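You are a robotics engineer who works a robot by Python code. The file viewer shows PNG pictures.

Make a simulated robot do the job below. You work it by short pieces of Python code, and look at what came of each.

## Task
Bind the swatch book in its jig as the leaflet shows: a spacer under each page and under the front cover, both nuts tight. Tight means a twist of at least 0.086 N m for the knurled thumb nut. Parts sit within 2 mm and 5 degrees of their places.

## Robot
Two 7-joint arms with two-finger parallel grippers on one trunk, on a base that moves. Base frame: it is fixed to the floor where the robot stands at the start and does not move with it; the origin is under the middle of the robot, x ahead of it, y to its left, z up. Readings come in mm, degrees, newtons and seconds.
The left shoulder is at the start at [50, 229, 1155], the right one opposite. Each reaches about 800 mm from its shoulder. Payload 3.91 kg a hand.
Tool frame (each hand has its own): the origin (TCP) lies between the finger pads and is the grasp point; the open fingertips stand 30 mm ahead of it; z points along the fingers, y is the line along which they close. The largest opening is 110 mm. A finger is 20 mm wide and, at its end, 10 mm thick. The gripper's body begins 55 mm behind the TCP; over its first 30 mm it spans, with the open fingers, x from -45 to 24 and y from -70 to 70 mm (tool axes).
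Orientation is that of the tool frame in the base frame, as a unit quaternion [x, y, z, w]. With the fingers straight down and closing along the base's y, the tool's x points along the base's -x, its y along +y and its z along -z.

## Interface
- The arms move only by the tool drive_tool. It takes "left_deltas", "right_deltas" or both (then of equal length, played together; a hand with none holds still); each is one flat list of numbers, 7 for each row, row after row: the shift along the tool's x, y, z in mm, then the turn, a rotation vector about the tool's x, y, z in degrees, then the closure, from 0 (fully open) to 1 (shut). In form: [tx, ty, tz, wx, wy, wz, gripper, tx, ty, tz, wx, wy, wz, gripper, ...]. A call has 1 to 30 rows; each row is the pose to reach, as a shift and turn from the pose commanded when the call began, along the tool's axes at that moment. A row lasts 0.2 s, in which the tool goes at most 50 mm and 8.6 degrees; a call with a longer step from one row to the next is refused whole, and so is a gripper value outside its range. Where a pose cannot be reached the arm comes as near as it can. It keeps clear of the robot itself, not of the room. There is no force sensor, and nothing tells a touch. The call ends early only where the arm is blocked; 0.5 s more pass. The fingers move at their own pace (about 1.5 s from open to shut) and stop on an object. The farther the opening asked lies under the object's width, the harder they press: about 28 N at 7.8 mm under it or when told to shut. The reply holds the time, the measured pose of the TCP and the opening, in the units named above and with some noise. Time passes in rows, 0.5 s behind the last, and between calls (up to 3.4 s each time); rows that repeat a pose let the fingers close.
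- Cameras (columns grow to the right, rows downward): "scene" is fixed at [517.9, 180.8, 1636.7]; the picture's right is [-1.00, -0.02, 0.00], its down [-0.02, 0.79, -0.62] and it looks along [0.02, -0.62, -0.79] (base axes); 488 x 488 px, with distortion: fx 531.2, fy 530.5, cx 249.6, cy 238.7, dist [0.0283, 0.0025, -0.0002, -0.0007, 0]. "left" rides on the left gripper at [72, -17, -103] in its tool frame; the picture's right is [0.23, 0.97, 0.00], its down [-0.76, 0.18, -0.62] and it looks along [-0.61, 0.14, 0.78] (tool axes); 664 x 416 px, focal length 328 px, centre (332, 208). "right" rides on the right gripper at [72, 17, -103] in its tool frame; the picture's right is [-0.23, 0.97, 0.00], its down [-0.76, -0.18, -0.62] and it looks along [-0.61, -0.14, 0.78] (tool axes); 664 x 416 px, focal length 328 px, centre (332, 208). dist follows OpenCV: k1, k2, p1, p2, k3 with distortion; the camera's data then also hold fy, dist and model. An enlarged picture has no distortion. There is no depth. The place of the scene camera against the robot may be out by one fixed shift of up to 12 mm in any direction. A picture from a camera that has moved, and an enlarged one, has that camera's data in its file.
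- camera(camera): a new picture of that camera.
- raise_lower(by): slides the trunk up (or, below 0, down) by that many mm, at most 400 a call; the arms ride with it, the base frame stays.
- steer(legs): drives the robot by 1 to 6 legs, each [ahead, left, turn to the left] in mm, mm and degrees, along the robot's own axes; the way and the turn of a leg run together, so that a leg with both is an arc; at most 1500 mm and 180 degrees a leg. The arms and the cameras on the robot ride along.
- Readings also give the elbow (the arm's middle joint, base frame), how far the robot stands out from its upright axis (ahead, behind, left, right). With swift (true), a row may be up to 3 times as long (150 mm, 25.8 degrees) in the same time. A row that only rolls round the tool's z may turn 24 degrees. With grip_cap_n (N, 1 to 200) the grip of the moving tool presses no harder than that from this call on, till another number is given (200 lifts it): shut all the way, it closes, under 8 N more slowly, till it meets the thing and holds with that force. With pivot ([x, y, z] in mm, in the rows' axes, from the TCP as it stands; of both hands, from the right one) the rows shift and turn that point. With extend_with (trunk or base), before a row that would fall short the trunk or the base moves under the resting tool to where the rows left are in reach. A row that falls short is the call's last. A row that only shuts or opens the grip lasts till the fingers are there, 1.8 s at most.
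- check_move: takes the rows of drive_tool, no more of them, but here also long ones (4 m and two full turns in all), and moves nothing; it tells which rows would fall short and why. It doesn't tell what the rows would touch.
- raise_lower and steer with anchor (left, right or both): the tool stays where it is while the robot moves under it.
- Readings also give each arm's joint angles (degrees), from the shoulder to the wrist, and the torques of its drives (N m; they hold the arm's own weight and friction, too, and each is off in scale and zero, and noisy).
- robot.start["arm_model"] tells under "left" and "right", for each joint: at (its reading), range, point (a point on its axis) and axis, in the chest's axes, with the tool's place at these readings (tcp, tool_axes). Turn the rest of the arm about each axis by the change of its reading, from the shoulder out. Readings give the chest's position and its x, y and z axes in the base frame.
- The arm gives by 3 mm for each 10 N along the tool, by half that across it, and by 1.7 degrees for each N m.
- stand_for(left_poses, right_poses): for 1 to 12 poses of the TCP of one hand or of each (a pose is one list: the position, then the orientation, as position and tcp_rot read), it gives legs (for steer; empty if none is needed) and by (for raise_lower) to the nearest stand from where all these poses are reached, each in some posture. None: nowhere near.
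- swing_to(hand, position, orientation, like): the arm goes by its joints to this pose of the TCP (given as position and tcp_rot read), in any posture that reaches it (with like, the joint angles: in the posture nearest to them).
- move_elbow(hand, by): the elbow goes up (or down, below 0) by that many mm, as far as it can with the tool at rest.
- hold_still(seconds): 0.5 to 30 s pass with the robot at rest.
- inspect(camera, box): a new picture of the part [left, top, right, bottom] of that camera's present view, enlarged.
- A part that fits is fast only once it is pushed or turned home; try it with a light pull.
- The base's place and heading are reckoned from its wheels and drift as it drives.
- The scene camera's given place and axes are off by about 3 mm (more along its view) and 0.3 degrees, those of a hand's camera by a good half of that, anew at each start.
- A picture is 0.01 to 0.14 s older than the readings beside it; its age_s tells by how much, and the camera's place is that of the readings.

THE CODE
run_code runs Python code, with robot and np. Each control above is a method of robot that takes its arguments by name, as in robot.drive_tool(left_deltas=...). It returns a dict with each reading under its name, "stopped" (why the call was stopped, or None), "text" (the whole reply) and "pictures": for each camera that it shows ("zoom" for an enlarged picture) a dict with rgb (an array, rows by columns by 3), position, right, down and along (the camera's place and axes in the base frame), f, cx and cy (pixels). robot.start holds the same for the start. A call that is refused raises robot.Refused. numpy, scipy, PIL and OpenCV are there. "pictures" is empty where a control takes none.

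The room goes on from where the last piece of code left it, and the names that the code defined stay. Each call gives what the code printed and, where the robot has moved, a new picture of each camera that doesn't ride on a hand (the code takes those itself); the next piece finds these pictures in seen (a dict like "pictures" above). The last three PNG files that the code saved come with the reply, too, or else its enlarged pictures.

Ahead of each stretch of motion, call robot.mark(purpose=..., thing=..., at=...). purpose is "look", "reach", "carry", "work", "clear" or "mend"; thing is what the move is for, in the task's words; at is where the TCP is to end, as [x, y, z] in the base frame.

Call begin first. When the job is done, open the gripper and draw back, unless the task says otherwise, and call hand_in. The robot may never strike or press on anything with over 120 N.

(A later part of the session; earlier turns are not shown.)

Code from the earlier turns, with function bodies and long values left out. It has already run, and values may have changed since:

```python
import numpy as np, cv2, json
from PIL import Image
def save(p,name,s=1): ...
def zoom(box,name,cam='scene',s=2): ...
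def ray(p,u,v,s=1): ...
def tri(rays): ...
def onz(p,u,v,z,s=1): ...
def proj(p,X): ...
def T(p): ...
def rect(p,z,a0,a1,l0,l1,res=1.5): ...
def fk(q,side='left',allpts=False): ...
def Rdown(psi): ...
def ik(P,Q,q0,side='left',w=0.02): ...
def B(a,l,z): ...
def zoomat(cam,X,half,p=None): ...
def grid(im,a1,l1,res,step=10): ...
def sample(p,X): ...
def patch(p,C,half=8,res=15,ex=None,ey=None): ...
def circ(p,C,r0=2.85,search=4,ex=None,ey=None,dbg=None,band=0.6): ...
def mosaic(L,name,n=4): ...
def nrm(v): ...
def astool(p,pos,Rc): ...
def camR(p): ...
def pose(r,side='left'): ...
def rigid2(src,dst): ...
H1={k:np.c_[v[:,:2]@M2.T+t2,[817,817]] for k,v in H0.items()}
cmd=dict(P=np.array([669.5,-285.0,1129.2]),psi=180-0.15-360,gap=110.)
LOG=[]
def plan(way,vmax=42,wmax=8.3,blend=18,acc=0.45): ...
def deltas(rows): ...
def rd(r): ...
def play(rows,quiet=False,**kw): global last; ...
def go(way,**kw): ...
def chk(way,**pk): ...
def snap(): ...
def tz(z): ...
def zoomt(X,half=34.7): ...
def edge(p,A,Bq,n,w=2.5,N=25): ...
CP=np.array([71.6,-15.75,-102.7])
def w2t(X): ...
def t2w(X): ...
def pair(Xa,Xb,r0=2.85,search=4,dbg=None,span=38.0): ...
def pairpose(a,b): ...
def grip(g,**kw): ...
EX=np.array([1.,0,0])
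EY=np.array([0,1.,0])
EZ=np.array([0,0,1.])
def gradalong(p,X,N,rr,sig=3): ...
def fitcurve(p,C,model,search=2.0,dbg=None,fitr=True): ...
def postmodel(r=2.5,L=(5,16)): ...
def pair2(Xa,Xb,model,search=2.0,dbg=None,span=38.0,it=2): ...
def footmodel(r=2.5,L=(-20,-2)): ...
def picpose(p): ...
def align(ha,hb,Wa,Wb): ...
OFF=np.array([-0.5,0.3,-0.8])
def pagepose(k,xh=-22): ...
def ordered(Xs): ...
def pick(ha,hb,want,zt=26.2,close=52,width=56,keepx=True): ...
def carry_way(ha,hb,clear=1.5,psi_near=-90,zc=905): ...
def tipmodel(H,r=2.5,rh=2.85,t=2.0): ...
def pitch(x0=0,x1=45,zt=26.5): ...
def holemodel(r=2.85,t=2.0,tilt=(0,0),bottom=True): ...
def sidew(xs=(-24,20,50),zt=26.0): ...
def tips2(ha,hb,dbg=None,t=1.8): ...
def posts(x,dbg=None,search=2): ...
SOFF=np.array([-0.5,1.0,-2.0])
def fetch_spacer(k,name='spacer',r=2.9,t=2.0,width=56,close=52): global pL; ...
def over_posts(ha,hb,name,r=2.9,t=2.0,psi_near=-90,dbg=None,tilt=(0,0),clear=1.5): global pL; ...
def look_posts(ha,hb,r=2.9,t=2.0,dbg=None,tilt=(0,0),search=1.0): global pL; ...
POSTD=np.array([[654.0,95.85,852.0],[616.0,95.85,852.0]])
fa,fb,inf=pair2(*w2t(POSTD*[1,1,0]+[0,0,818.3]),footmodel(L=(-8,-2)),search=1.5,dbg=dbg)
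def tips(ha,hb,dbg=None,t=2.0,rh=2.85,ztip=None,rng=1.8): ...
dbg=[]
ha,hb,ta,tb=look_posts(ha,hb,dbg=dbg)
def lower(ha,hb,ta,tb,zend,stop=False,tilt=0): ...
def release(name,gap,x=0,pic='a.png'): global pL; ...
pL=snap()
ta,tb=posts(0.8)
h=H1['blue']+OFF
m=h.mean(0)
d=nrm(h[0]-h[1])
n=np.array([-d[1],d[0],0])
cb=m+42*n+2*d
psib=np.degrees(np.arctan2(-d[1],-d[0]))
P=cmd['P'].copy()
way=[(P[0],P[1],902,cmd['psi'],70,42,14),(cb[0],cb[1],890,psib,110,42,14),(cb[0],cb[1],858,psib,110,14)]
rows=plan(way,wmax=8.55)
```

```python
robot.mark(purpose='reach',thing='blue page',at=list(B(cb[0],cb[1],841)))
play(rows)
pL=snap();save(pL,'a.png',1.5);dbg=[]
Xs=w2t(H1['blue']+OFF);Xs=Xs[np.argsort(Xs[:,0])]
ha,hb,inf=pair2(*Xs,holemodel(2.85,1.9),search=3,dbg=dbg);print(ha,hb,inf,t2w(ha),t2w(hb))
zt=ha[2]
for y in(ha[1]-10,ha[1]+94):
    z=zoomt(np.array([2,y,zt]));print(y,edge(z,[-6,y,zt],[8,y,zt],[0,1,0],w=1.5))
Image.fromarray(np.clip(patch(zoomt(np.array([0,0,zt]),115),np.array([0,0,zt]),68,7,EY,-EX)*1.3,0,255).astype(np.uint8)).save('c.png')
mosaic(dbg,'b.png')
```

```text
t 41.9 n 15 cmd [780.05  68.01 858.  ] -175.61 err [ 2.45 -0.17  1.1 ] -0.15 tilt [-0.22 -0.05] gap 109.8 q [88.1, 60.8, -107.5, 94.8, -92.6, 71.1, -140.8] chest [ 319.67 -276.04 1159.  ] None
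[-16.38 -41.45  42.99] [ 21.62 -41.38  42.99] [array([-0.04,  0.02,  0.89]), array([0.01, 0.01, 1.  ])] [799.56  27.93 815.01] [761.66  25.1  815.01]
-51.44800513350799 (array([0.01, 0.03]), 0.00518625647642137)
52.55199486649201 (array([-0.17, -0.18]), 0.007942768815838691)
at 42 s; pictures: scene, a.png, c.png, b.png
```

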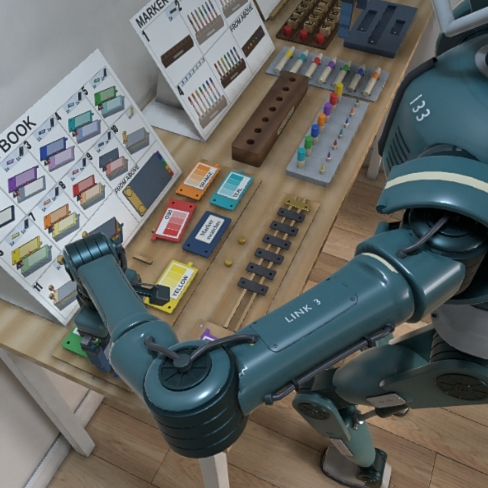

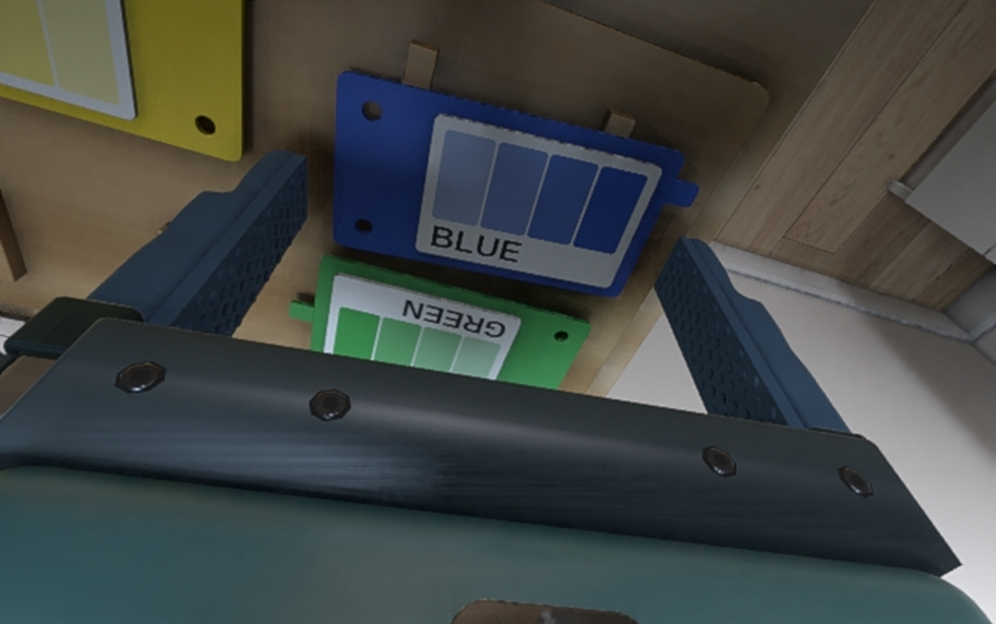

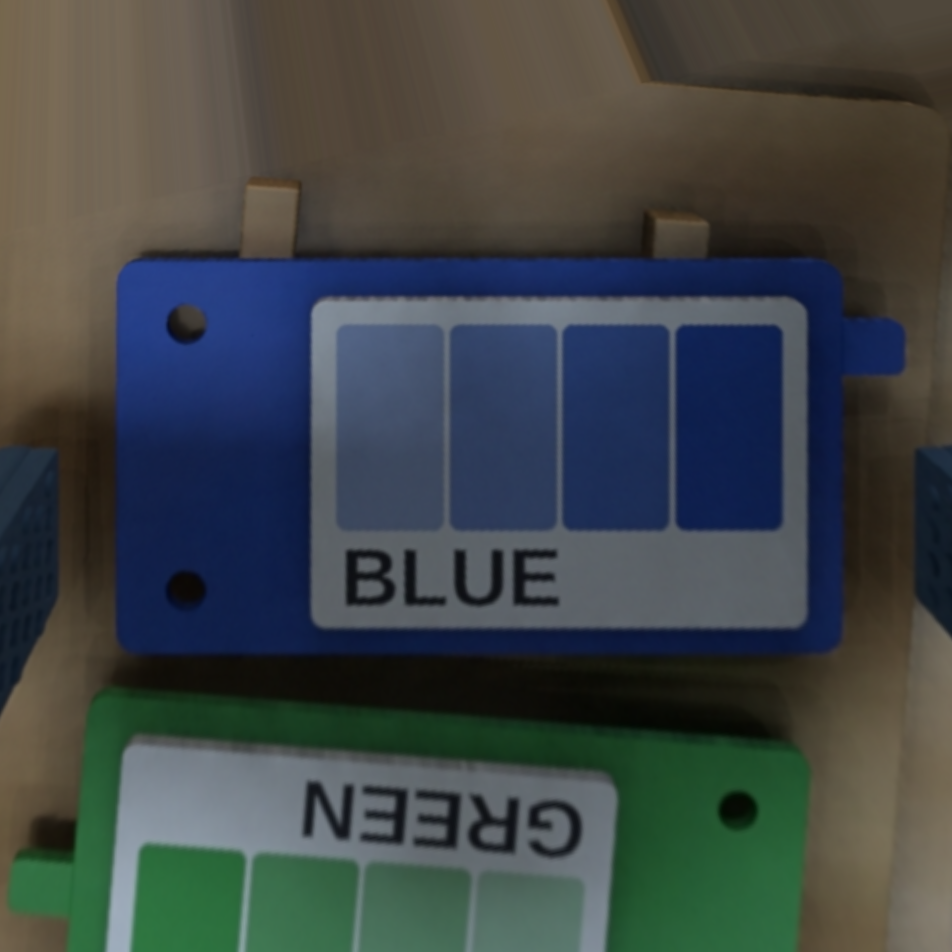

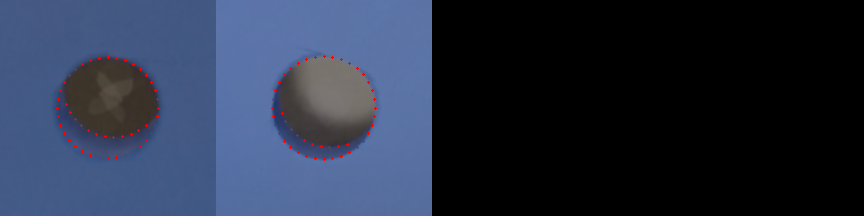

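```python
G=t2w([2.62-1.2,0.47,zt-26.2]);ps=cmd['psi']-0.1
rows=plan([(G[0],G[1],G[2]+8,ps,110,10,4),(*G,ps,110,6)],acc=0.2)
play(np.vstack([rows,rows[-1],np.r_[rows[-1][:4],100]]))
pL=snap();save(pL,'a.png',1.5);dbg=[]
ha,hb,inf=pair2([-17.8,-42,26.3],[20.2,-42,26.3],holemodel(2.85,1.9),search=2,dbg=dbg);print(ha,hb,inf)
def bluelen(zt):
    o=[]
    for x in(-19,24):
        w=[]
        for y in(-52,52):
            z=zoomt(np.array([x,y,zt]));s,e=edge(z,[x-1.5,y,zt],[x+1.5,y,zt],[0,1,0],w=1.2);w.append(y+s.mean())
        o.append([x,*w,CP[2]+(zt-CP[2])*104/(w[1]-w[0])])
    return np.round(o,2)
print(bluelen(26.3))
Image.fromarray(np.clip(patch(zoomt(np.array([0,0,26.3]),125),np.array([0,0,26.3]),68,7,EY,-EX)*1.3,0,255).astype(np.uint8)).save('c.png')
```

```text
t 43.6 n 5 cmd [778.6   68.37 841.21] -175.71 err [ 2.64 -1.39  0.59] 0.07 tilt [-0.22 -0.05] gap 103.6 q [86.2, 60.1, -107.9, 93.9, -93.5, 69.1, -140.6] chest [ 319.71 -276.13 1159.  ] None
[-17.13 -41.98  26.67] [ 20.87 -41.84  26.67] [array([-0.03,  0.02,  0.94]), array([0.  , 0.01, 1.  ])]
[[-19.   -51.88  51.48  27.1 ]
 [ 24.   -51.7   51.52  27.28]]
at 44 s; pictures: scene, a.png, c.png
```

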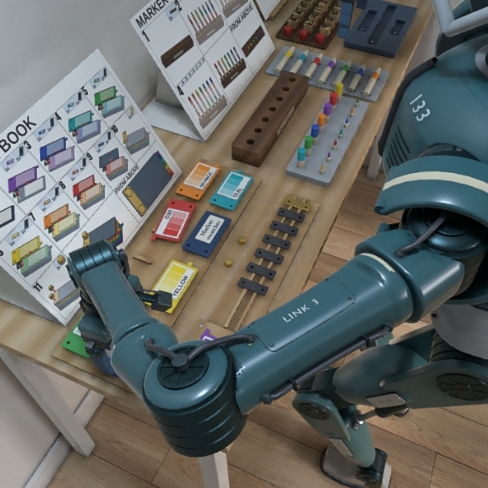

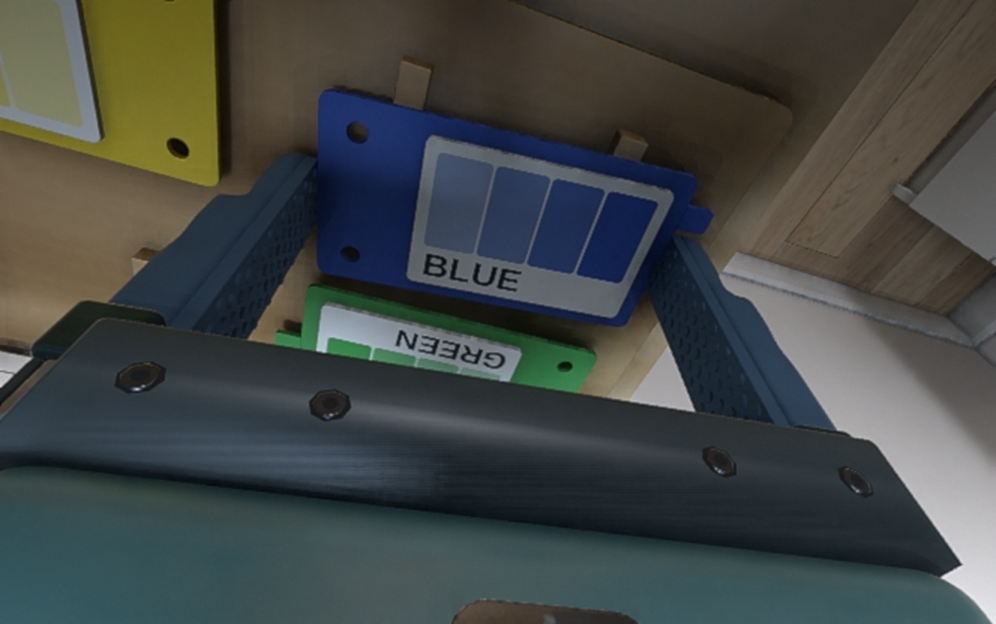

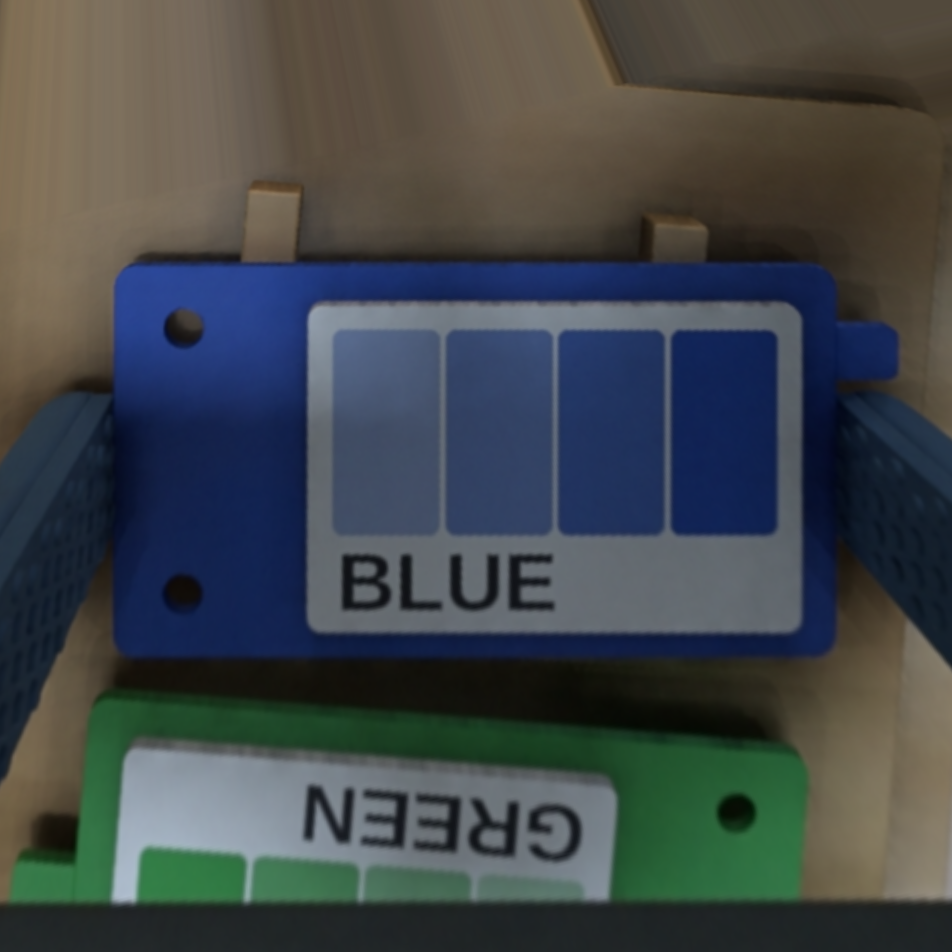

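```python
import inspect as _i
_tips=tips
def tips(ha,hb,dbg=None,t=2.0,rh=2.85,ztip=None,rng=1.8):
    if abs((hb-ha)[1])>20: return _tips(ha,hb,dbg,t,rh,ztip,rng)
    a,_,i1=_tips(ha,ha,dbg,t,rh,ztip,rng);b,_,i2=_tips(hb,hb,dbg,t,rh,ztip,rng)
    return a,b,[i1[0],i2[0],round(float(np.linalg.norm(a-b)),2)]
seat=820.2;POSTD=np.array([[653.9,95.6,852.0],[615.9,95.6,852.0]])
dbg=[]
ha,hb,ta,tb=over_posts(ha,hb,'blue page',r=2.85,t=1.9,psi_near=0,dbg=dbg,clear=2.0)
print(ha,hb);print(bluelen(26.7))
mosaic(dbg,'b.png');save(pL,'a.png',1.5)
```

```text
t 49.4 n 26 cmd [633.18  53.68 885.07] 0.21 err [ 2.07 -1.85 -0.77] -0.39 tilt [0.09 0.13] gap 103.6 q [86.3, 82.9, -104.3, 129.8, -102.3, 76.5, 48.7] chest [ 319.71 -276.13 1158.5 ] None
 holes [  1.92 -41.88  26.6 ] -89.9 [array([0.05, 0.02, 0.86]), array([-0.01,  0.01,  0.77])]
 tips off [-0.6  -0.36  6.47] [-0.6  -0.48  6.47] [0.41, 0.8, 38.0] posts [615.35  95.89 852.  ] [653.34  96.09 852.  ]
[-17.08 -41.92  26.6 ] [ 20.92 -41.85  26.6 ]
[[-19.   -51.92  51.64  27.24]
 [ 24.   -51.82  51.52  27.53]]
at 49 s; pictures: scene, b.png, a.png
```

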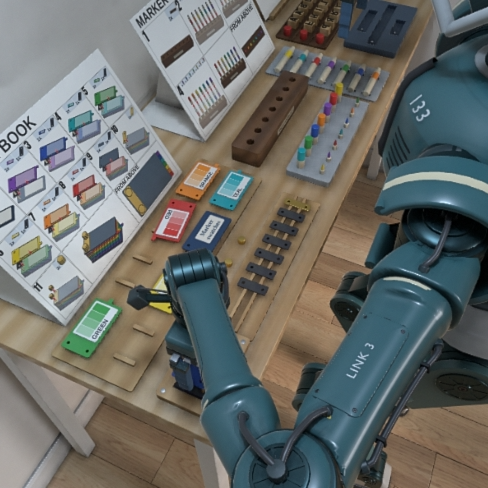

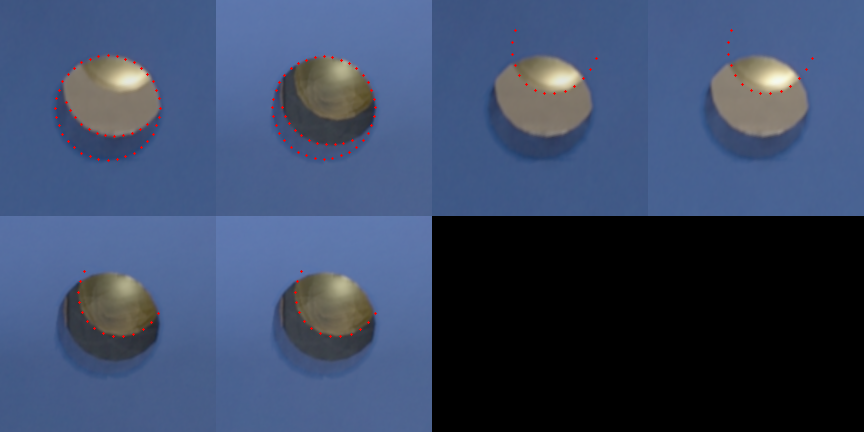

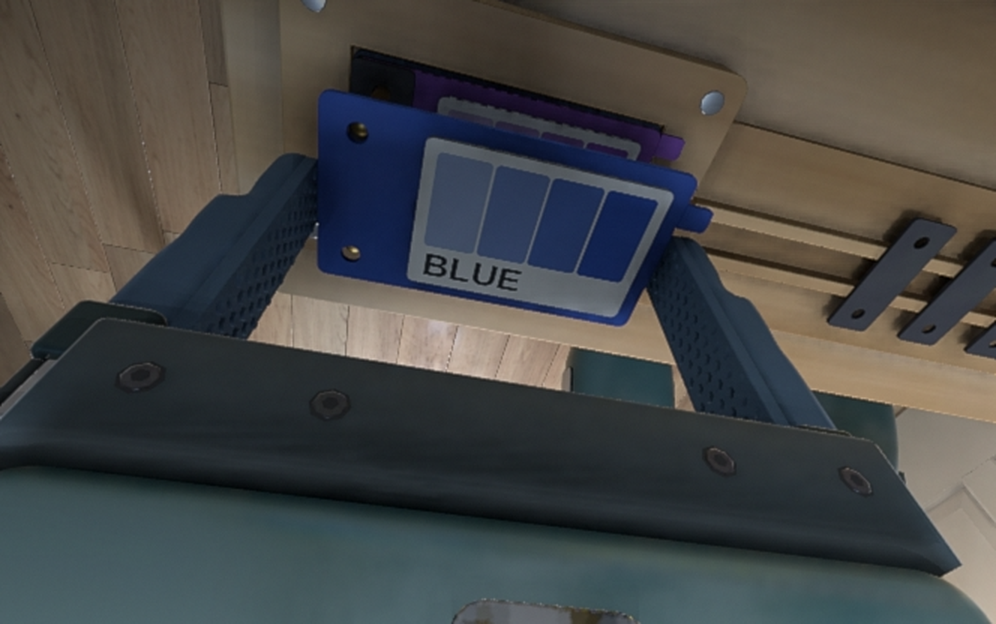

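```python
lower(ha,hb,ta,tb,850.9)
pL=snap();dbg=[];zt=cmd['P'][2]-852
pa,pb,inf=pair2([ha[0],ha[1],zt],[hb[0],hb[1],zt],postmodel(L=(4,8)),search=2,dbg=dbg);print(pa,pb,inf,t2w(pa),t2w(pb));print(bluelen(26.7))
save(pL,'b.png',1.5)
assert abs(t2w(pa)[2]-852)<2 and inf[0][2]>0.5
robot.mark(purpose='clear',thing='blue page',at=list(B(cmd['P'][0],cmd['P'][1],890)))
grip(110);pL=snap();save(pL,'a.png',1.5);print(bluelen(cmd['P'][2]-822.2))
```

```text
t 51.0 n 6 cmd [632.71  54.09 850.9 ] 0.39 err [ 2.65 -0.48  1.7 ] 0.01 tilt [-0.02  0.11] gap 102.6 q [81.8, 81.1, -106.7, 127.5, -106.9, 71.4, 50.0] chest [ 319.8  -276.09 1158.5 ] None
[-16.63 -42.08  -0.34] [ 21.37 -41.57  -0.34] [array([-0.01,  0.07,  0.67]), array([0.05, 0.02, 1.  ])] [615.8   96.06 851.24] [653.8   95.81 851.24]
[[-19.   -52.46  51.3   27.  ]
 [ 24.   -51.91  51.61  27.3 ]]
t 51.5 n 1 cmd [632.71  54.09 850.9 ] 0.39 err [ 2.38 -0.37  1.6 ] 0.01 tilt [-0.02  0.11] gap 110.4 q [81.7, 81.1, -106.7, 127.5, -106.8, 71.3, 50.0] chest [ 319.62 -276.17 1158.5 ] None
[[-19.   -51.85  52.38  28.41]
 [ 24.   -51.28  52.74  28.67]]
at 52 s; pictures: scene, b.png, a.png
```

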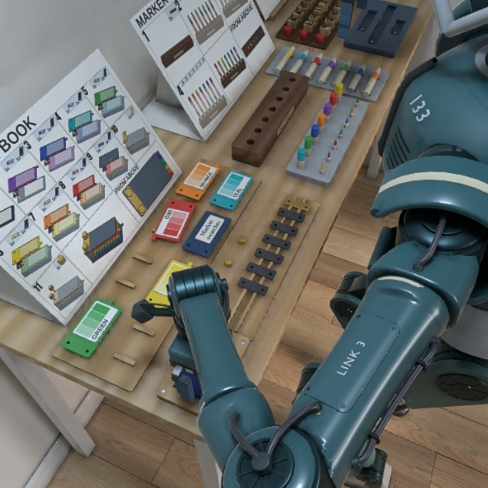

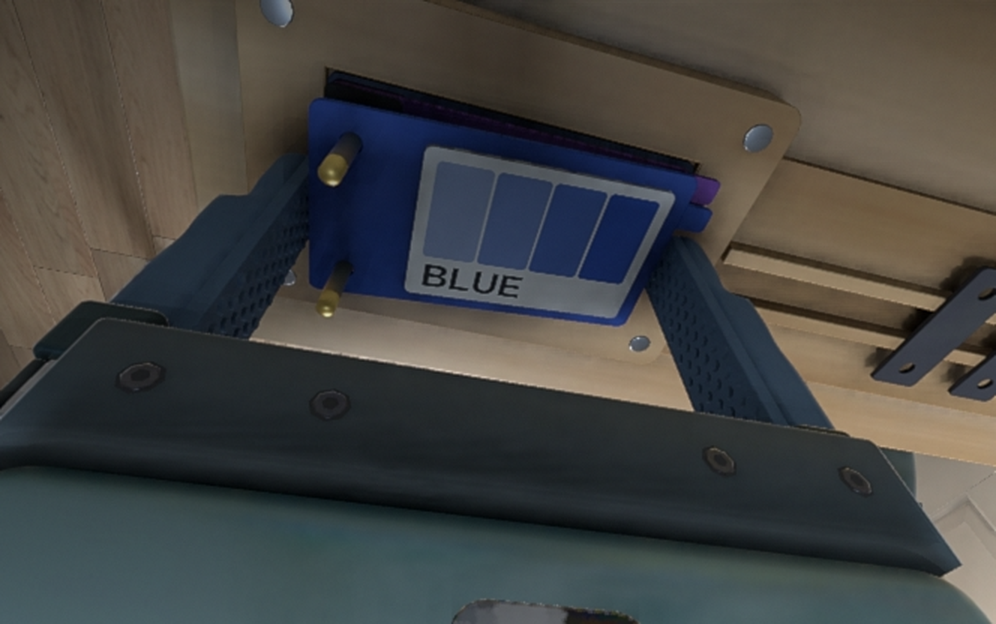

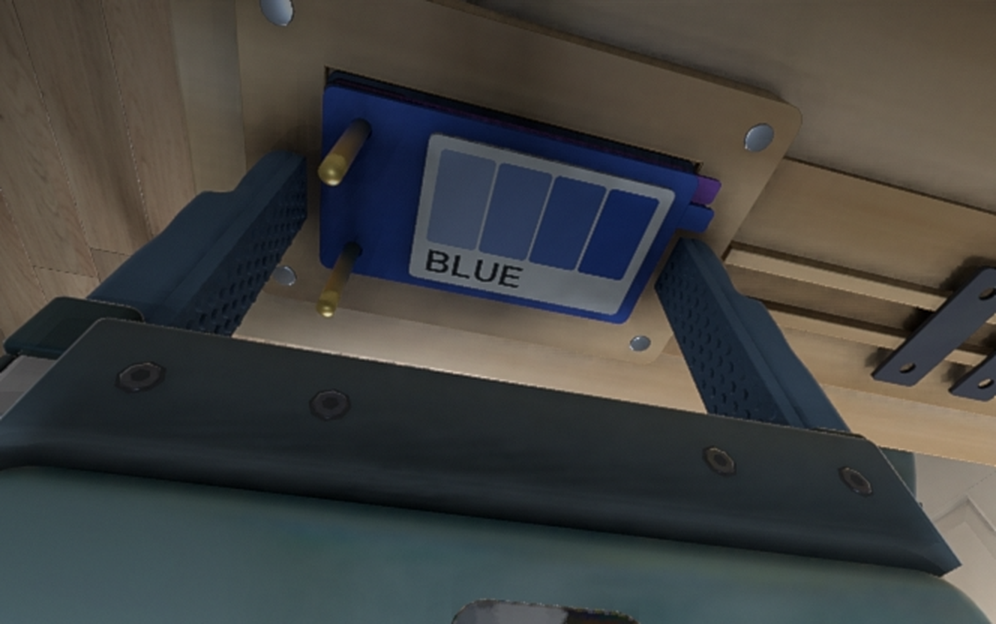

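```python
dbg=[]
pa,pb,inf=pair2(pa,pb,postmodel(L=(4,8)),search=1,dbg=dbg);print(pa,pb,inf)
def footz(p,zs,dbg=None):
    """height of the surface from which the post (tip centre p) rises: near arc of its foot"""
    z=zoomt(np.array([p[0],p[1],np.mean(zs)]));v=nrm((p-CP)*[1,1,0]);s=np.cross(EZ,v)
    a=np.linspace(-1.0,1.0,31);N=-np.cos(a)[:,None]*v+np.sin(a)[:,None]*s;zz=np.arange(zs[0],zs[1],0.1)
    X=np.array([p[0],p[1],0])+2.5*N+zz[:,None,None]*EZ
    D=np.log(sample(z,X+0.12*N)+8)-np.log(sample(z,X-0.12*N)+8);S=np.linalg.norm(D,axis=-1).mean(1)
    if dbg is not None:
        C=np.array([p[0],p[1],zz[S.argmax()]]);P=np.clip(patch(z,C,6,18,EY,-EX),0,255);P=(255*(P/255)**0.5).astype(np.uint8).copy()
        for q in 2.5*N[::3]: cv2.circle(P,(int(108+18*q[1]),int(108-18*q[0])),1,(255,0,0),-1)
        dbg.append(P)
    return zz[S.argmax()]
for p in(pa,pb): f=footz(p,(24,35),dbg);print(f,'below tip centre',f-p[2],'-> z',852-(f-p[2]))
mosaic(dbg,'a.png');save(zoomt(np.array([25,-30,30.]),45),'b.png',1.5)
```

```text
[-16.4  -41.95  -0.57] [ 21.59 -41.47  -0.57] [array([-0.  ,  0.04,  0.72]), array([0.04, 0.02, 1.  ])]
29.300000000000075 below tip centre 29.87247969066295 -> z 822.127520309337
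29.500000000000078 below tip centre 30.072479690662952 -> z 821.9275203093371
at 52 s; pictures: a.png, b.png
```

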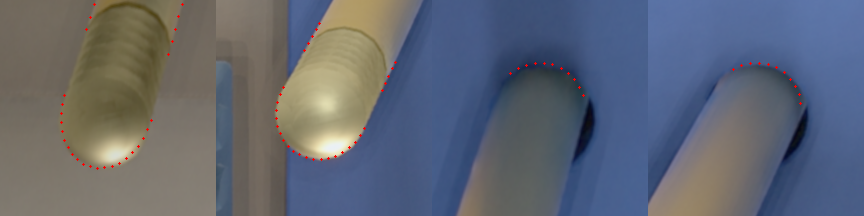

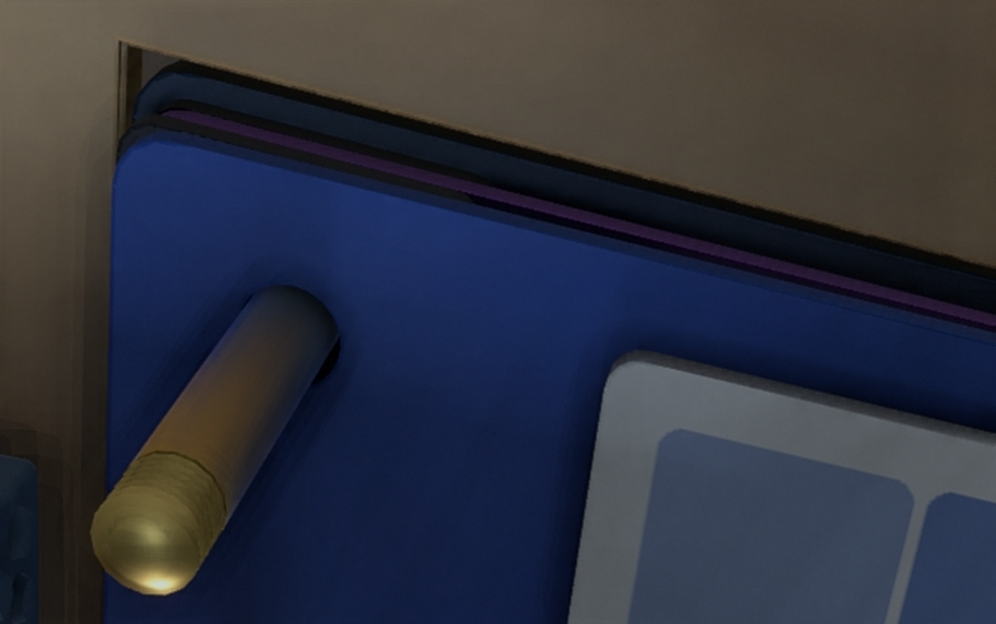

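```python
def fetch_spacer(k,name='spacer',r=2.9,t=2.0,width=56,close=51,zr=None,x0=0):
    global pL
    c=(H1[k]+SOFF).mean(0);P=cmd['P'].copy();zr=zr or max(P[2]+22,878)
    robot.mark(purpose='reach',thing=name,at=list(B(c[0],c[1],841)))
    go([(P[0],P[1],zr,cmd['psi'],cmd['gap'],30,12),(c[0],c[1],882,-90.2,width+8,42,18),(c[0],c[1],857,-90.2,width+8,12)],wmax=8.55)
    pL=snap();dbg=[]
    ha,hb,inf=pair2(*ordered(w2t(H1[k]+SOFF)),holemodel(r,t),search=3,dbg=dbg);m,dr=pairpose(ha,hb);print(' seen',m,round(dr,2),inf,t2w(m))
    assert abs(m[2]-42)<2.0 and abs(dr)<2.5 and np.abs(m[:2]).max()<4.5 and min(i[2] for i in inf)>0.45
    pick(ha,hb,(x0,0),zt=26.0,close=close,width=width)
    pL=snap();ha,hb,inf=pair2([0,-19,26.2],[0,19,26.2],holemodel(r,t),search=2,dbg=dbg);m,dr=pairpose(ha,hb);print(' held',m,round(dr,2),inf)
    assert abs(m[2]-26.2)<1.3 and abs(dr)<2
    return ha,hb,dbg
seat=822.1;SOFF=np.array([-0.4,1.3,-2.3])
ha,hb,dbg=fetch_spacer('s3',zr=903)
ha,hb,ta,tb=over_posts(ha,hb,'spacer',dbg=dbg)
mosaic(dbg,'a.png')
```

```text
t 55.0 n 15 cmd [ 624.98 -121.71  857.  ] -90.2 err [ 2.09 -0.92  0.7 ] -0.21 tilt [ 0.1  -0.06] gap 64.3 q [87.4, 46.2, -112.1, 131.1, -107.8, 73.3, -2.3] chest [ 318.83 -276.61 1157.7 ] None
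 seen [-0.5   0.23 42.62] 0.01 [array([-0.02,  0.01,  0.97]), array([-0.01,  0.02,  0.81])] [ 624.75 -121.21  814.38]
t 56.7 n 5 cmd [ 624.75 -121.21  840.38] -90.21 err [ 2.47 -0.5  -0.48] -0.14 tilt [ 0.13 -0.22] gap 55.7 q [85.1, 45.7, -113.2, 129.7, -110.6, 71.9, -2.1] chest [ 318.77 -276.75 1157.6 ] None
 held [-0.2   0.02 25.76] -0.08 [array([0.01, 0.02, 0.77]), array([-0.01,  0.02,  0.72])]
t 59.0 n 10 cmd [634.92  95.4  883.76] -90.08 err [2.16 0.23 0.54] -0.27 tilt [ 0.03 -0.16] gap 55.7 q [91.4, 88.5, -108.9, 125.7, -100.3, 75.7, -51.6] chest [ 318.92 -276.57 1157.6 ] None
 holes [-0.24  0.02 25.76] -0.09 [array([0.02, 0.03, 0.68]), array([0.01, 0.02, 0.72])]
 tips off [0.78 0.3  6.  ] [0.72 0.18 6.  ] [0.36, 0.36, 37.88] posts [653.6   94.86 852.  ] [615.72  94.91 852.  ]
at 59 s; pictures: scene, a.png
```

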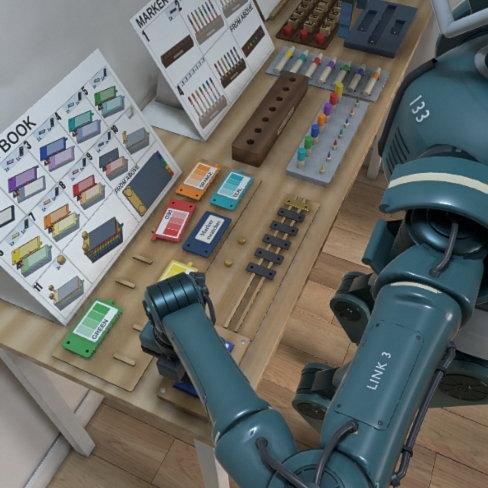

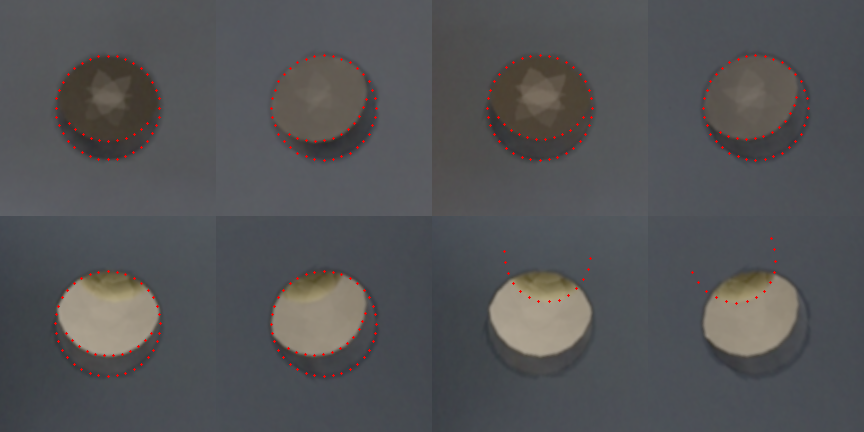

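```python
POSTD=np.array([[653.8,95.35,851.6],[615.8,95.35,851.6]])
def entry(ha,hb,r=2.9,t=2.0,dbg=None,tilt=(0,0)):
    """after the first 4.5 mm: tips inside the holes, depth from their spacing"""
    global pL
    pL=snap()
    ha2,hb2,inf=pair2(ha,hb,holemodel(r,t,tilt),search=0.5,dbg=dbg);m,dr=pairpose(ha2,hb2);print(' holes',m,round(dr,2),inf,'moved',m-(ha+hb)/2)
    a,b,inf=tips(ha2,hb2,None,t=t,rh=r)
    o=[fitcurve(zoomt(H),C,tipmodel(H,rh=r,t=t),search=0,dbg=dbg,fitr=False) for C,H in((a,ha2),(b,hb2))]
    a2,b2=o[0][0],o[1][0];k=38/np.linalg.norm(a2-b2);k=1+(k-1)*0.5
    a3,b3=CP+(a2-CP)*k,CP+(b2-CP)*k
    print(' entry off',a3-ha2,b3-hb2,inf,[np.round(x[2:],2) for x in o],'k',round(k,4),'posts',t2w(a3),t2w(b3))
    return ha2,hb2,a3,b3
def slide(ha,hb,ta,tb,zend,gain=1.0):
    q=np.array(align(ha,hb,t2w(ta),t2w(tb)));z0=cmd['P'][2];gp=cmd['gap'];c=np.r_[cmd['P'][:2],cmd['psi']];q=c+gain*(q[:3]-c)
    assert np.hypot(*(q-c)[:2])<1.5 and abs(q[2]-c[2])<1.5
    if zend<z0-8: way=[(q[0],q[1],z0-1.5,q[2],gp,2.5,0.7),(q[0],q[1],z0-5,q[2],gp,4,2),(q[0],q[1],zend,q[2],gp,9)]
    else: way=[(q[0],q[1],z0-min(1.5,(z0-zend)/2),q[2],gp,2.5,0.5),(q[0],q[1],zend,q[2],gp,3)]
    go(way,acc=0.15)
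def seated(x,dbg=None):
    global pL
    pL=snap();zt=cmd['P'][2]-851.6
    pa,pb,inf=pair2([x,-19,zt],[x,19,zt],postmodel(L=(4,6)),search=2,dbg=dbg)
    f=[footz(p,(20,36),dbg) for p in(pa,pb)]
    print(' posts',pa,pb,inf,t2w((pa+pb)/2),'top at tool z',np.round(f,1),'= z',np.round([852-(fi-pa[2]) for fi in f],1))
    return pa,pb,f
dbg=[];ha,hb,ta,tb=look_posts(ha,hb)
lower(ha,hb,ta,tb,0,stop=True)
ha,hb,ta,tb=entry(ha,hb,dbg=dbg)
assert np.abs(np.r_[(ta-ha)[:2],(tb-hb)[:2]]).max()<0.8
slide(ha,hb,ta,tb,seat+30.4)
pa,pb,f=seated(0,dbg)
mosaic(dbg,'b.png')
assert abs(np.mean(f)-ha[2])<2.5
release('spacer',64);seated(0)
```

```text
holes [-0.24  0.02 25.76] -0.1 [array([0.02, 0.03, 0.68]), array([0.01, 0.02, 0.73])]
 tips off [0.54 0.3  6.4 ] [0.48 0.3  6.4 ] [0.36, 0.36, 38.0] posts [653.6  95.1 851.6] [615.6   95.15 851.6 ]
t 59.7 n 2 cmd [634.62  94.89 879.26] -90.17 err [ 2.31 -0.95  1.14] -0.18 tilt [ 0.13 -0.22] gap 55.7 q [90.8, 88.1, -109.3, 125.5, -100.9, 74.9, -51.3] chest [ 318.83 -276.61 1157.6 ] None
 holes [-0.08  0.01 25.39] 0.13 [array([-0.01,  0.04,  0.77]), array([-0.15,  0.08,  0.59])] moved [ 0.16 -0.02 -0.37]
 entry off [-0.72  0.46  2.1 ] [-0.93  0.51  2.1 ] [0.7, 0.42, 37.94] [array([0.01, 1.  ]), array([0.01, 1.  ])] k 0.9986 posts [653.16  95.59 851.78] [615.11  95.99 851.78]
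Traceback (most recent call last):
  File "code45", line 30, in <module>
    assert np.abs(np.r_[(ta-ha)[:2],(tb-hb)[:2]]).max()<0.8
           ^^^^^^^^^^^^^^^^^^^^^^^^^^^^^^^^^^^^^^^^^^^^^^^^
AssertionError
at 60 s; pictures: scene, 315_zoom.png, 316_zoom.png, 317_zoom.png
```

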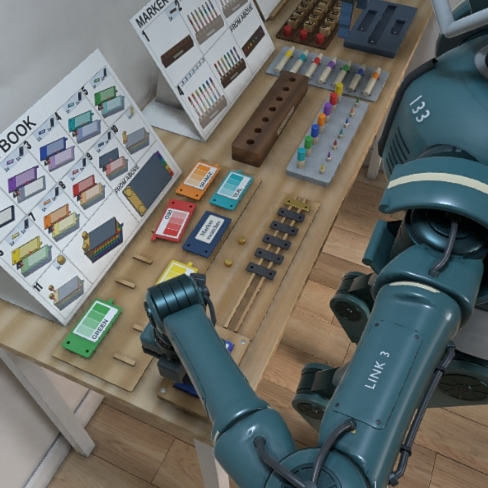

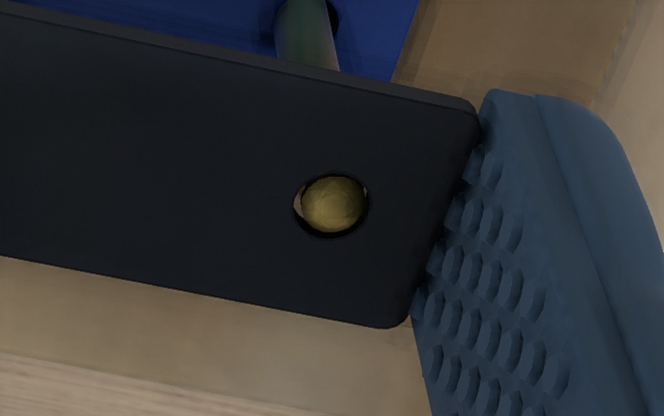

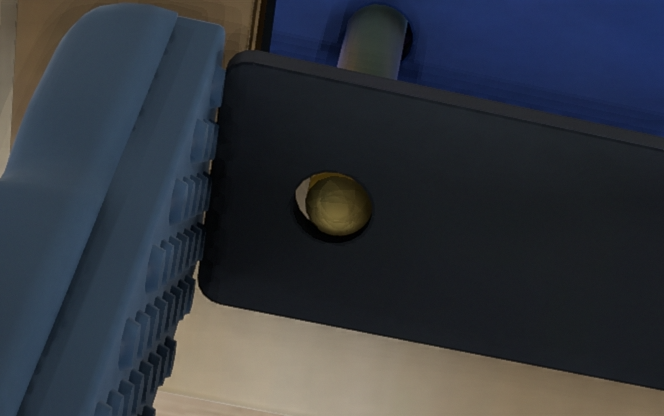

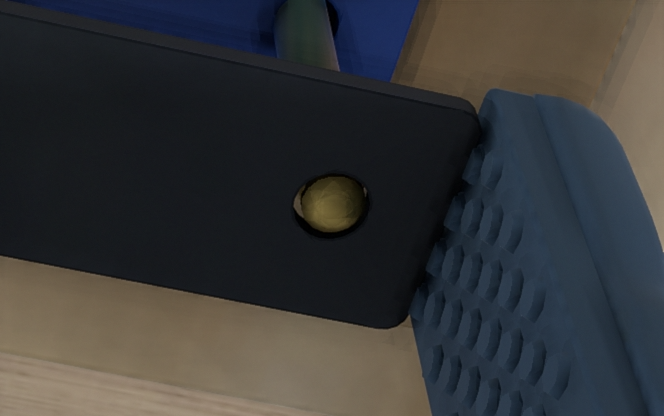

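```python
fa,fb,inf=pair2(*w2t(POSTD*[1,1,0]+[0,0,822.0]),footmodel(L=(-6,-1.5)),search=1.5,dbg=dbg);print(fa,fb,inf,t2w(fa),t2w(fb))
a,b,inf=pair2(ha,hb,holemodel(2.9,2,bottom=False),search=0.5,dbg=dbg);print(a,b,inf)
mosaic(dbg,'a.png')
for l in LOG[-12:]: print(l[0],l[2]-l[0],round(l[3]-l[1],2),l[5]['left_joint torques'])
```

```text
[ -0.58 -18.58  58.  ] [-0.63 19.42 58.  ] [array([0.03, 0.04, 0.68]), array([0.03, 0.03, 0.65])] [653.2   95.42 821.26] [615.2   95.58 821.26]
[  0.05 -18.97  25.27] [-0.02 19.03 25.27] [array([-0.02,  0.02,  0.9 ]), array([-0.18,  0.05,  0.75])]
[635.02  96.7  883.74] [ 3.61 -0.63 -0.14] -0.04 [4.59, 1.69, 5.59, 3.11, -0.09, -0.27, 0.01]
[634.85  96.22 849.  ] [ 2.56 -0.35  1.4 ] -0.04 [4.32, 1.55, 5.14, 2.9, -0.19, -0.28, 0.03]
[634.85  96.22 849.  ] [ 2.52 -0.25  1.1 ] -0.04 [4.72, 1.74, 5.37, 3.23, -0.07, -0.19, 0.01]
[780.05  68.01 858.  ] [ 2.45 -0.17  1.1 ] -0.15 [10.36, 1.73, 6.28, 2.5, -0.15, -0.19, 0.08]
[778.6   68.37 841.21] [ 2.64 -1.39  0.59] 0.07 [9.92, 1.4, 6.11, 2.18, -0.1, -0.18, 0.02]
[633.18  53.68 885.07] [ 2.07 -1.85 -0.77] -0.39 [5.6, 2.26, 5.52, 2.89, -0.02, -0.16, -0.02]
[632.71  54.09 850.9 ] [ 2.65 -0.48  1.7 ] 0.01 [4.87, 2.71, 4.92, 3.64, -0.1, -0.14, 0.06]
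[632.71  54.09 850.9 ] [ 2.38 -0.37  1.6 ] 0.01 [5.26, 1.9, 5.25, 3.32, -0.12, -0.17, 0.06]
[ 624.98 -121.71  857.  ] [ 2.09 -0.92  0.7 ] -0.21 [8.5, 1.72, 4.99, 3.6, -0.08, -0.28, 0.01]
[ 624.75 -121.21  840.38] [ 2.47 -0.5  -0.48] -0.14 [8.37, 1.47, 5.03, 3.72, -0.11, -0.23, 0.02]
[634.92  95.4  883.76] [2.16 0.23 0.54] -0.27 [4.58, 0.79, 5.56, 3.0, -0.16, -0.27, 0.07]
[634.62  94.89 879.26] [ 2.31 -0.95  1.14] -0.18 [4.24, 0.6, 5.47, 2.77, -0.13, -0.27, 0.07]
at 60 s; pictures: a.png
```

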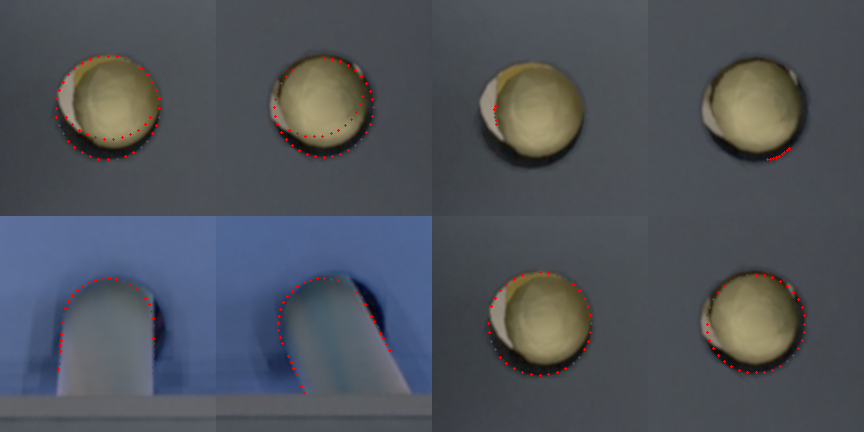

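```python
ha=np.array([-0.2,-18.98,25.7]);hb=np.array([-0.15,19.02,25.7])
slide(ha,hb,fa,fb,seat+30.4)
dbg=[];pa,pb,f=seated(0,dbg)
assert abs(np.mean(f)-ha[2])<2.5
release('spacer',64);seated(0,dbg);mosaic(dbg,'b.png')
```

```text
t 61.2 n 5 cmd [634.22  95.32 852.5 ] -90.32 err [2.95 0.35 1.2 ] -0.03 tilt [ 0.13 -0.22] gap 55.7 q [87.3, 86.5, -111.2, 123.8, -103.9, 70.2, -50.3] chest [ 318.87 -276.71 1157.6 ] None
 posts [ -0.35 -19.21   0.61] [-0.37 18.79  0.61] [array([-0.06,  0.05,  0.9 ]), array([-0.01,  0.05,  0.89])] [634.44  95.68 851.89] top at tool z [27.1 26.7] = z [825.5 825.9]
 posts [  1.66 -19.19   0.67] [-0.5  18.75  0.67] [array([-0.08,  0.05,  0.64]), array([-0.02,  0.05,  0.77])] [634.44  94.74 851.83] top at tool z [25.8 29.2] = z [826.9 823.5]
at 62 s; pictures: scene, a.png, b.png
```

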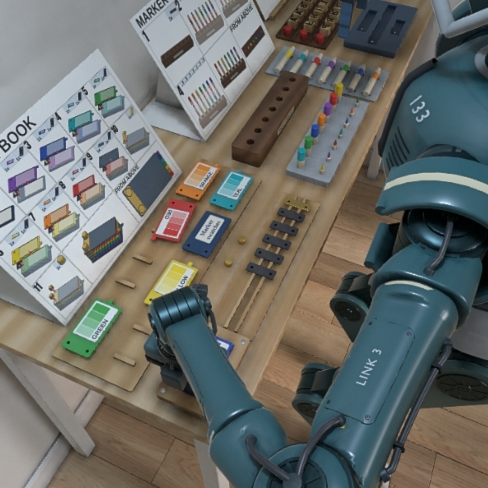

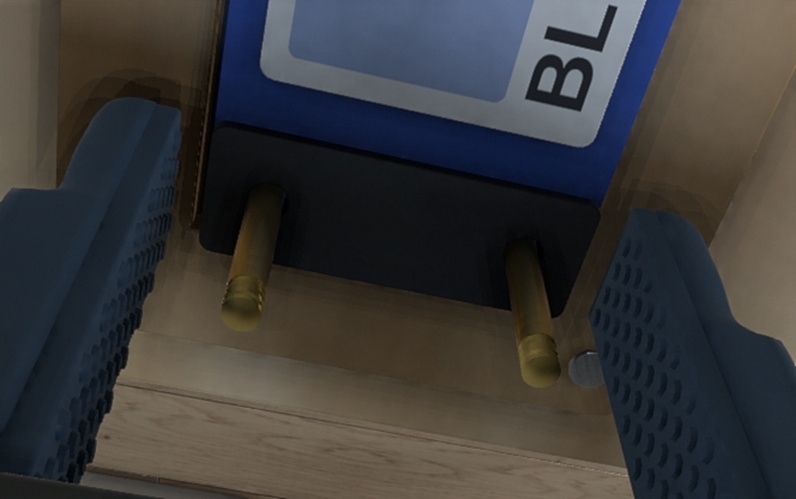

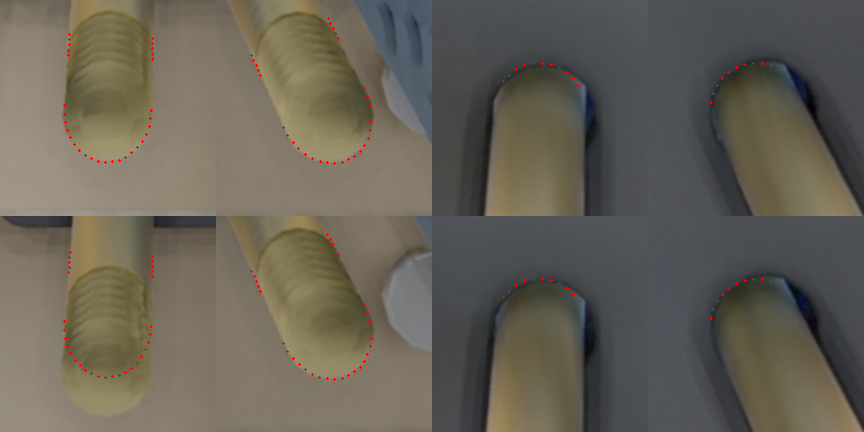

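```python
POFF=np.array([-0.9,0.9,-2.3])
def fetch_page(k,xh=-33,r=2.85,t=1.9,width=56,close=50,op=63,zr=None,name=None):
    global pL,OFF
    OFF=POFF;g,psi=pagepose(k,xh);P=cmd['P'].copy();name=name or k+' page'
    zr=zr or (903 if abs(psi-cmd['psi'])>20 or g[1]>-150 else max(P[2]+25,895))
    robot.mark(purpose='reach',thing=name,at=list(B(g[0],g[1],841)))
    go([(P[0],P[1],zr,cmd['psi'],cmd['gap'],36,14),(g[0],g[1],884,psi,op,42,18),(g[0],g[1],857,psi,op,12)],wmax=8.55)
    pL=snap();dbg=[]
    ha,hb,inf=pair2(*ordered(w2t(H1[k]+POFF)),holemodel(r,t),search=3,dbg=dbg);m,dr=pairpose(ha,hb);print(' seen',m,round(dr,2),inf,t2w(m)-H1[k].mean(0))
    assert abs(m[2]-42)<2.2 and abs(dr)<2.5 and abs(m[1])<4.5 and min(i[2] for i in inf)>0.45
    pick(ha,hb,(xh,0),zt=26.0,close=close,width=width)
    pL=snap();ha,hb,inf=pair2([xh,-19,26.2],[xh,19,26.2],holemodel(r,t),search=2,dbg=dbg);m,dr=pairpose(ha,hb);print(' held',m,round(dr,2),inf)
    assert abs(m[2]-26.2)<1.3 and abs(dr)<2
    return ha,hb,dbg
seat=824.0;POSTD=np.array([[653.5,95.5,851.7],[615.5,95.5,851.7]])
ha,hb,dbg=fetch_page('teal')
ha,hb,ta,tb=over_posts(ha,hb,'teal page',r=2.85,t=1.9,dbg=dbg)
print(sidew((25,50)));mosaic(dbg,'a.png');save(pL,'b.png',1.2)
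```

```text
t 65.2 n 15 cmd [ 763.89 -317.1   857.  ] -90.47 err [ 2.44 -1.06  0.9 ] 0.12 tilt [ 0.19 -0.13] gap 63.5 q [85.2, 5.1, -103.9, 80.7, -92.6, 75.0, -13.6] chest [ 318.72 -276.11 1156.5 ] None
 seen [-33.54  -0.24  42.87] 0.31 [array([-0.02,  0.02,  1.  ]), array([-0.02,  0.01,  0.95])] [-0.65  1.44 -2.87]
t 66.8 n 5 cmd [ 763.96 -316.55  840.13] -90.79 err [ 1.66 -0.93  0.17] -0.14 tilt [ 0.13 -0.22] gap 55.2 q [83.6, 4.7, -104.8, 79.4, -93.7, 73.6, -14.6] chest [ 318.72 -276.11 1156.5 ] None
 held [-33.27  -0.04  26.28] -0.2 [array([0.  , 0.01, 0.98]), array([-0.02,  0.01,  0.95])]
t 70.1 n 14 cmd [634.35  62.23 883.88] -90.2 err [ 2.17 -0.84 -1.08] -0.22 tilt [0.06 0.1 ] gap 55.2 q [93.2, 83.5, -112.1, 128.8, -102.0, 75.1, -43.4] chest [ 318.99 -276.22 1159.8 ] None
 holes [-33.18   0.01  24.89] -0.24 [array([0.17, 0.09, 0.59]), array([0.2 , 0.08, 0.6 ])]
 tips off [-0.3   0.84  7.29] [-0.3   0.72  7.29] [0.23, 0.26, 37.88] posts [652.61  95.72 851.7 ] [614.73  95.7  851.7 ]
[[ 25.   -27.68  26.93  29.27]
 [ 50.   -27.5   26.28  31.31]]
at 70 s; pictures: scene, a.png, b.png
```

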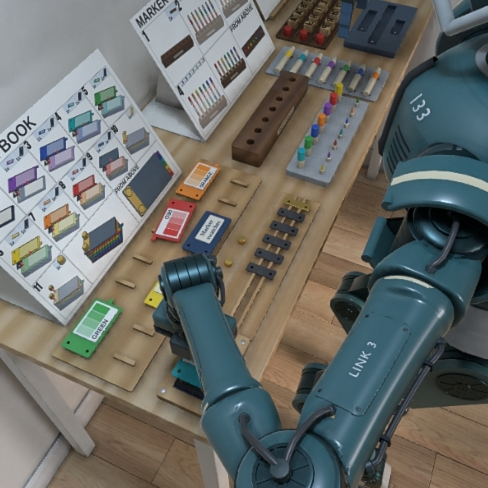

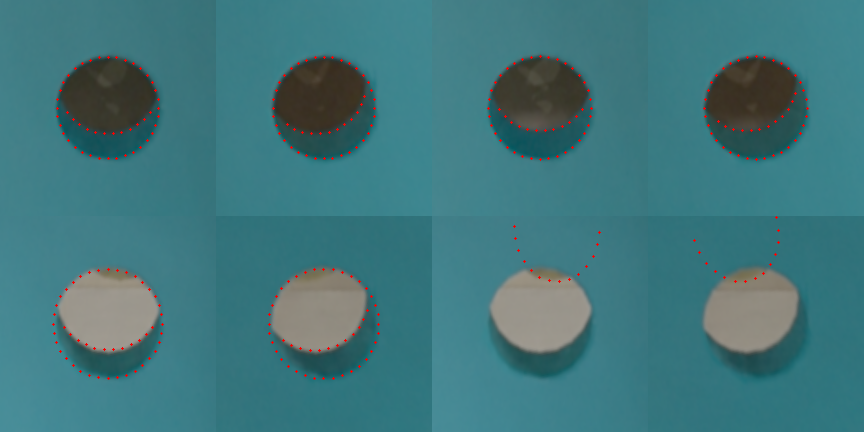

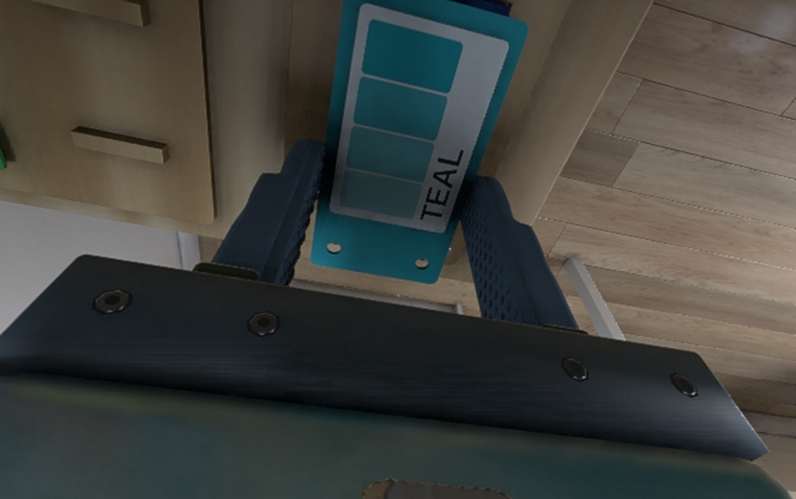

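```python
def droop(ha,hb):
    s=sidew((25,50));m=(ha+hb)/2;return float((s[1,3]-m[2])/(50-m[0])),s
tl,s=droop(ha,hb);print(tl)
dbg=[];ha,hb,ta,tb=look_posts(ha,hb,2.85,1.9,dbg,(tl,0))
q=align(ha,hb,t2w(ta),t2w(tb));print(q)
go([(q[0],q[1],cmd['P'][2]-2.6,q[2],cmd['gap'],2)],acc=0.15)
ha,hb,ta,tb=look_posts(ha,hb,2.85,1.9,dbg,(tl,0));mosaic(dbg,'a.png')
```

```text
0.07721499997621083
 holes [-33.15   0.02  24.93] -0.25 [array([0.04, 0.02, 0.95]), array([0.05, 0.02, 0.89])]
 tips off [-0.3   0.78  7.25] [-0.3   0.78  7.25] [0.31, 0.3, 38.0] posts [652.66  95.7  851.7 ] [614.66  95.66 851.7 ]
(np.float64(633.5684865092504), np.float64(62.53275178741183), np.float64(-90.19672267666351), np.float64(876.6330261855851))
t 70.6 n 2 cmd [633.57  62.53 881.28] -90.2 err [ 3.28 -0.9   0.32] -0.22 tilt [0.06 0.1 ] gap 55.2 q [92.9, 83.7, -112.3, 128.7, -102.3, 74.8, -43.5] chest [ 319.04 -276.09 1159.8 ] None
 holes [-33.16   0.03  24.91] -0.24 [array([0.02, 0.02, 0.96]), array([0.02, 0.02, 0.89])]
 tips off [ 0.78 -0.3   4.68] [ 0.66 -0.3   4.68] [0.47, 0.38, 38.0] posts [652.95  94.93 851.7 ] [614.95  95.02 851.7 ]
at 71 s; pictures: scene, a.png
```

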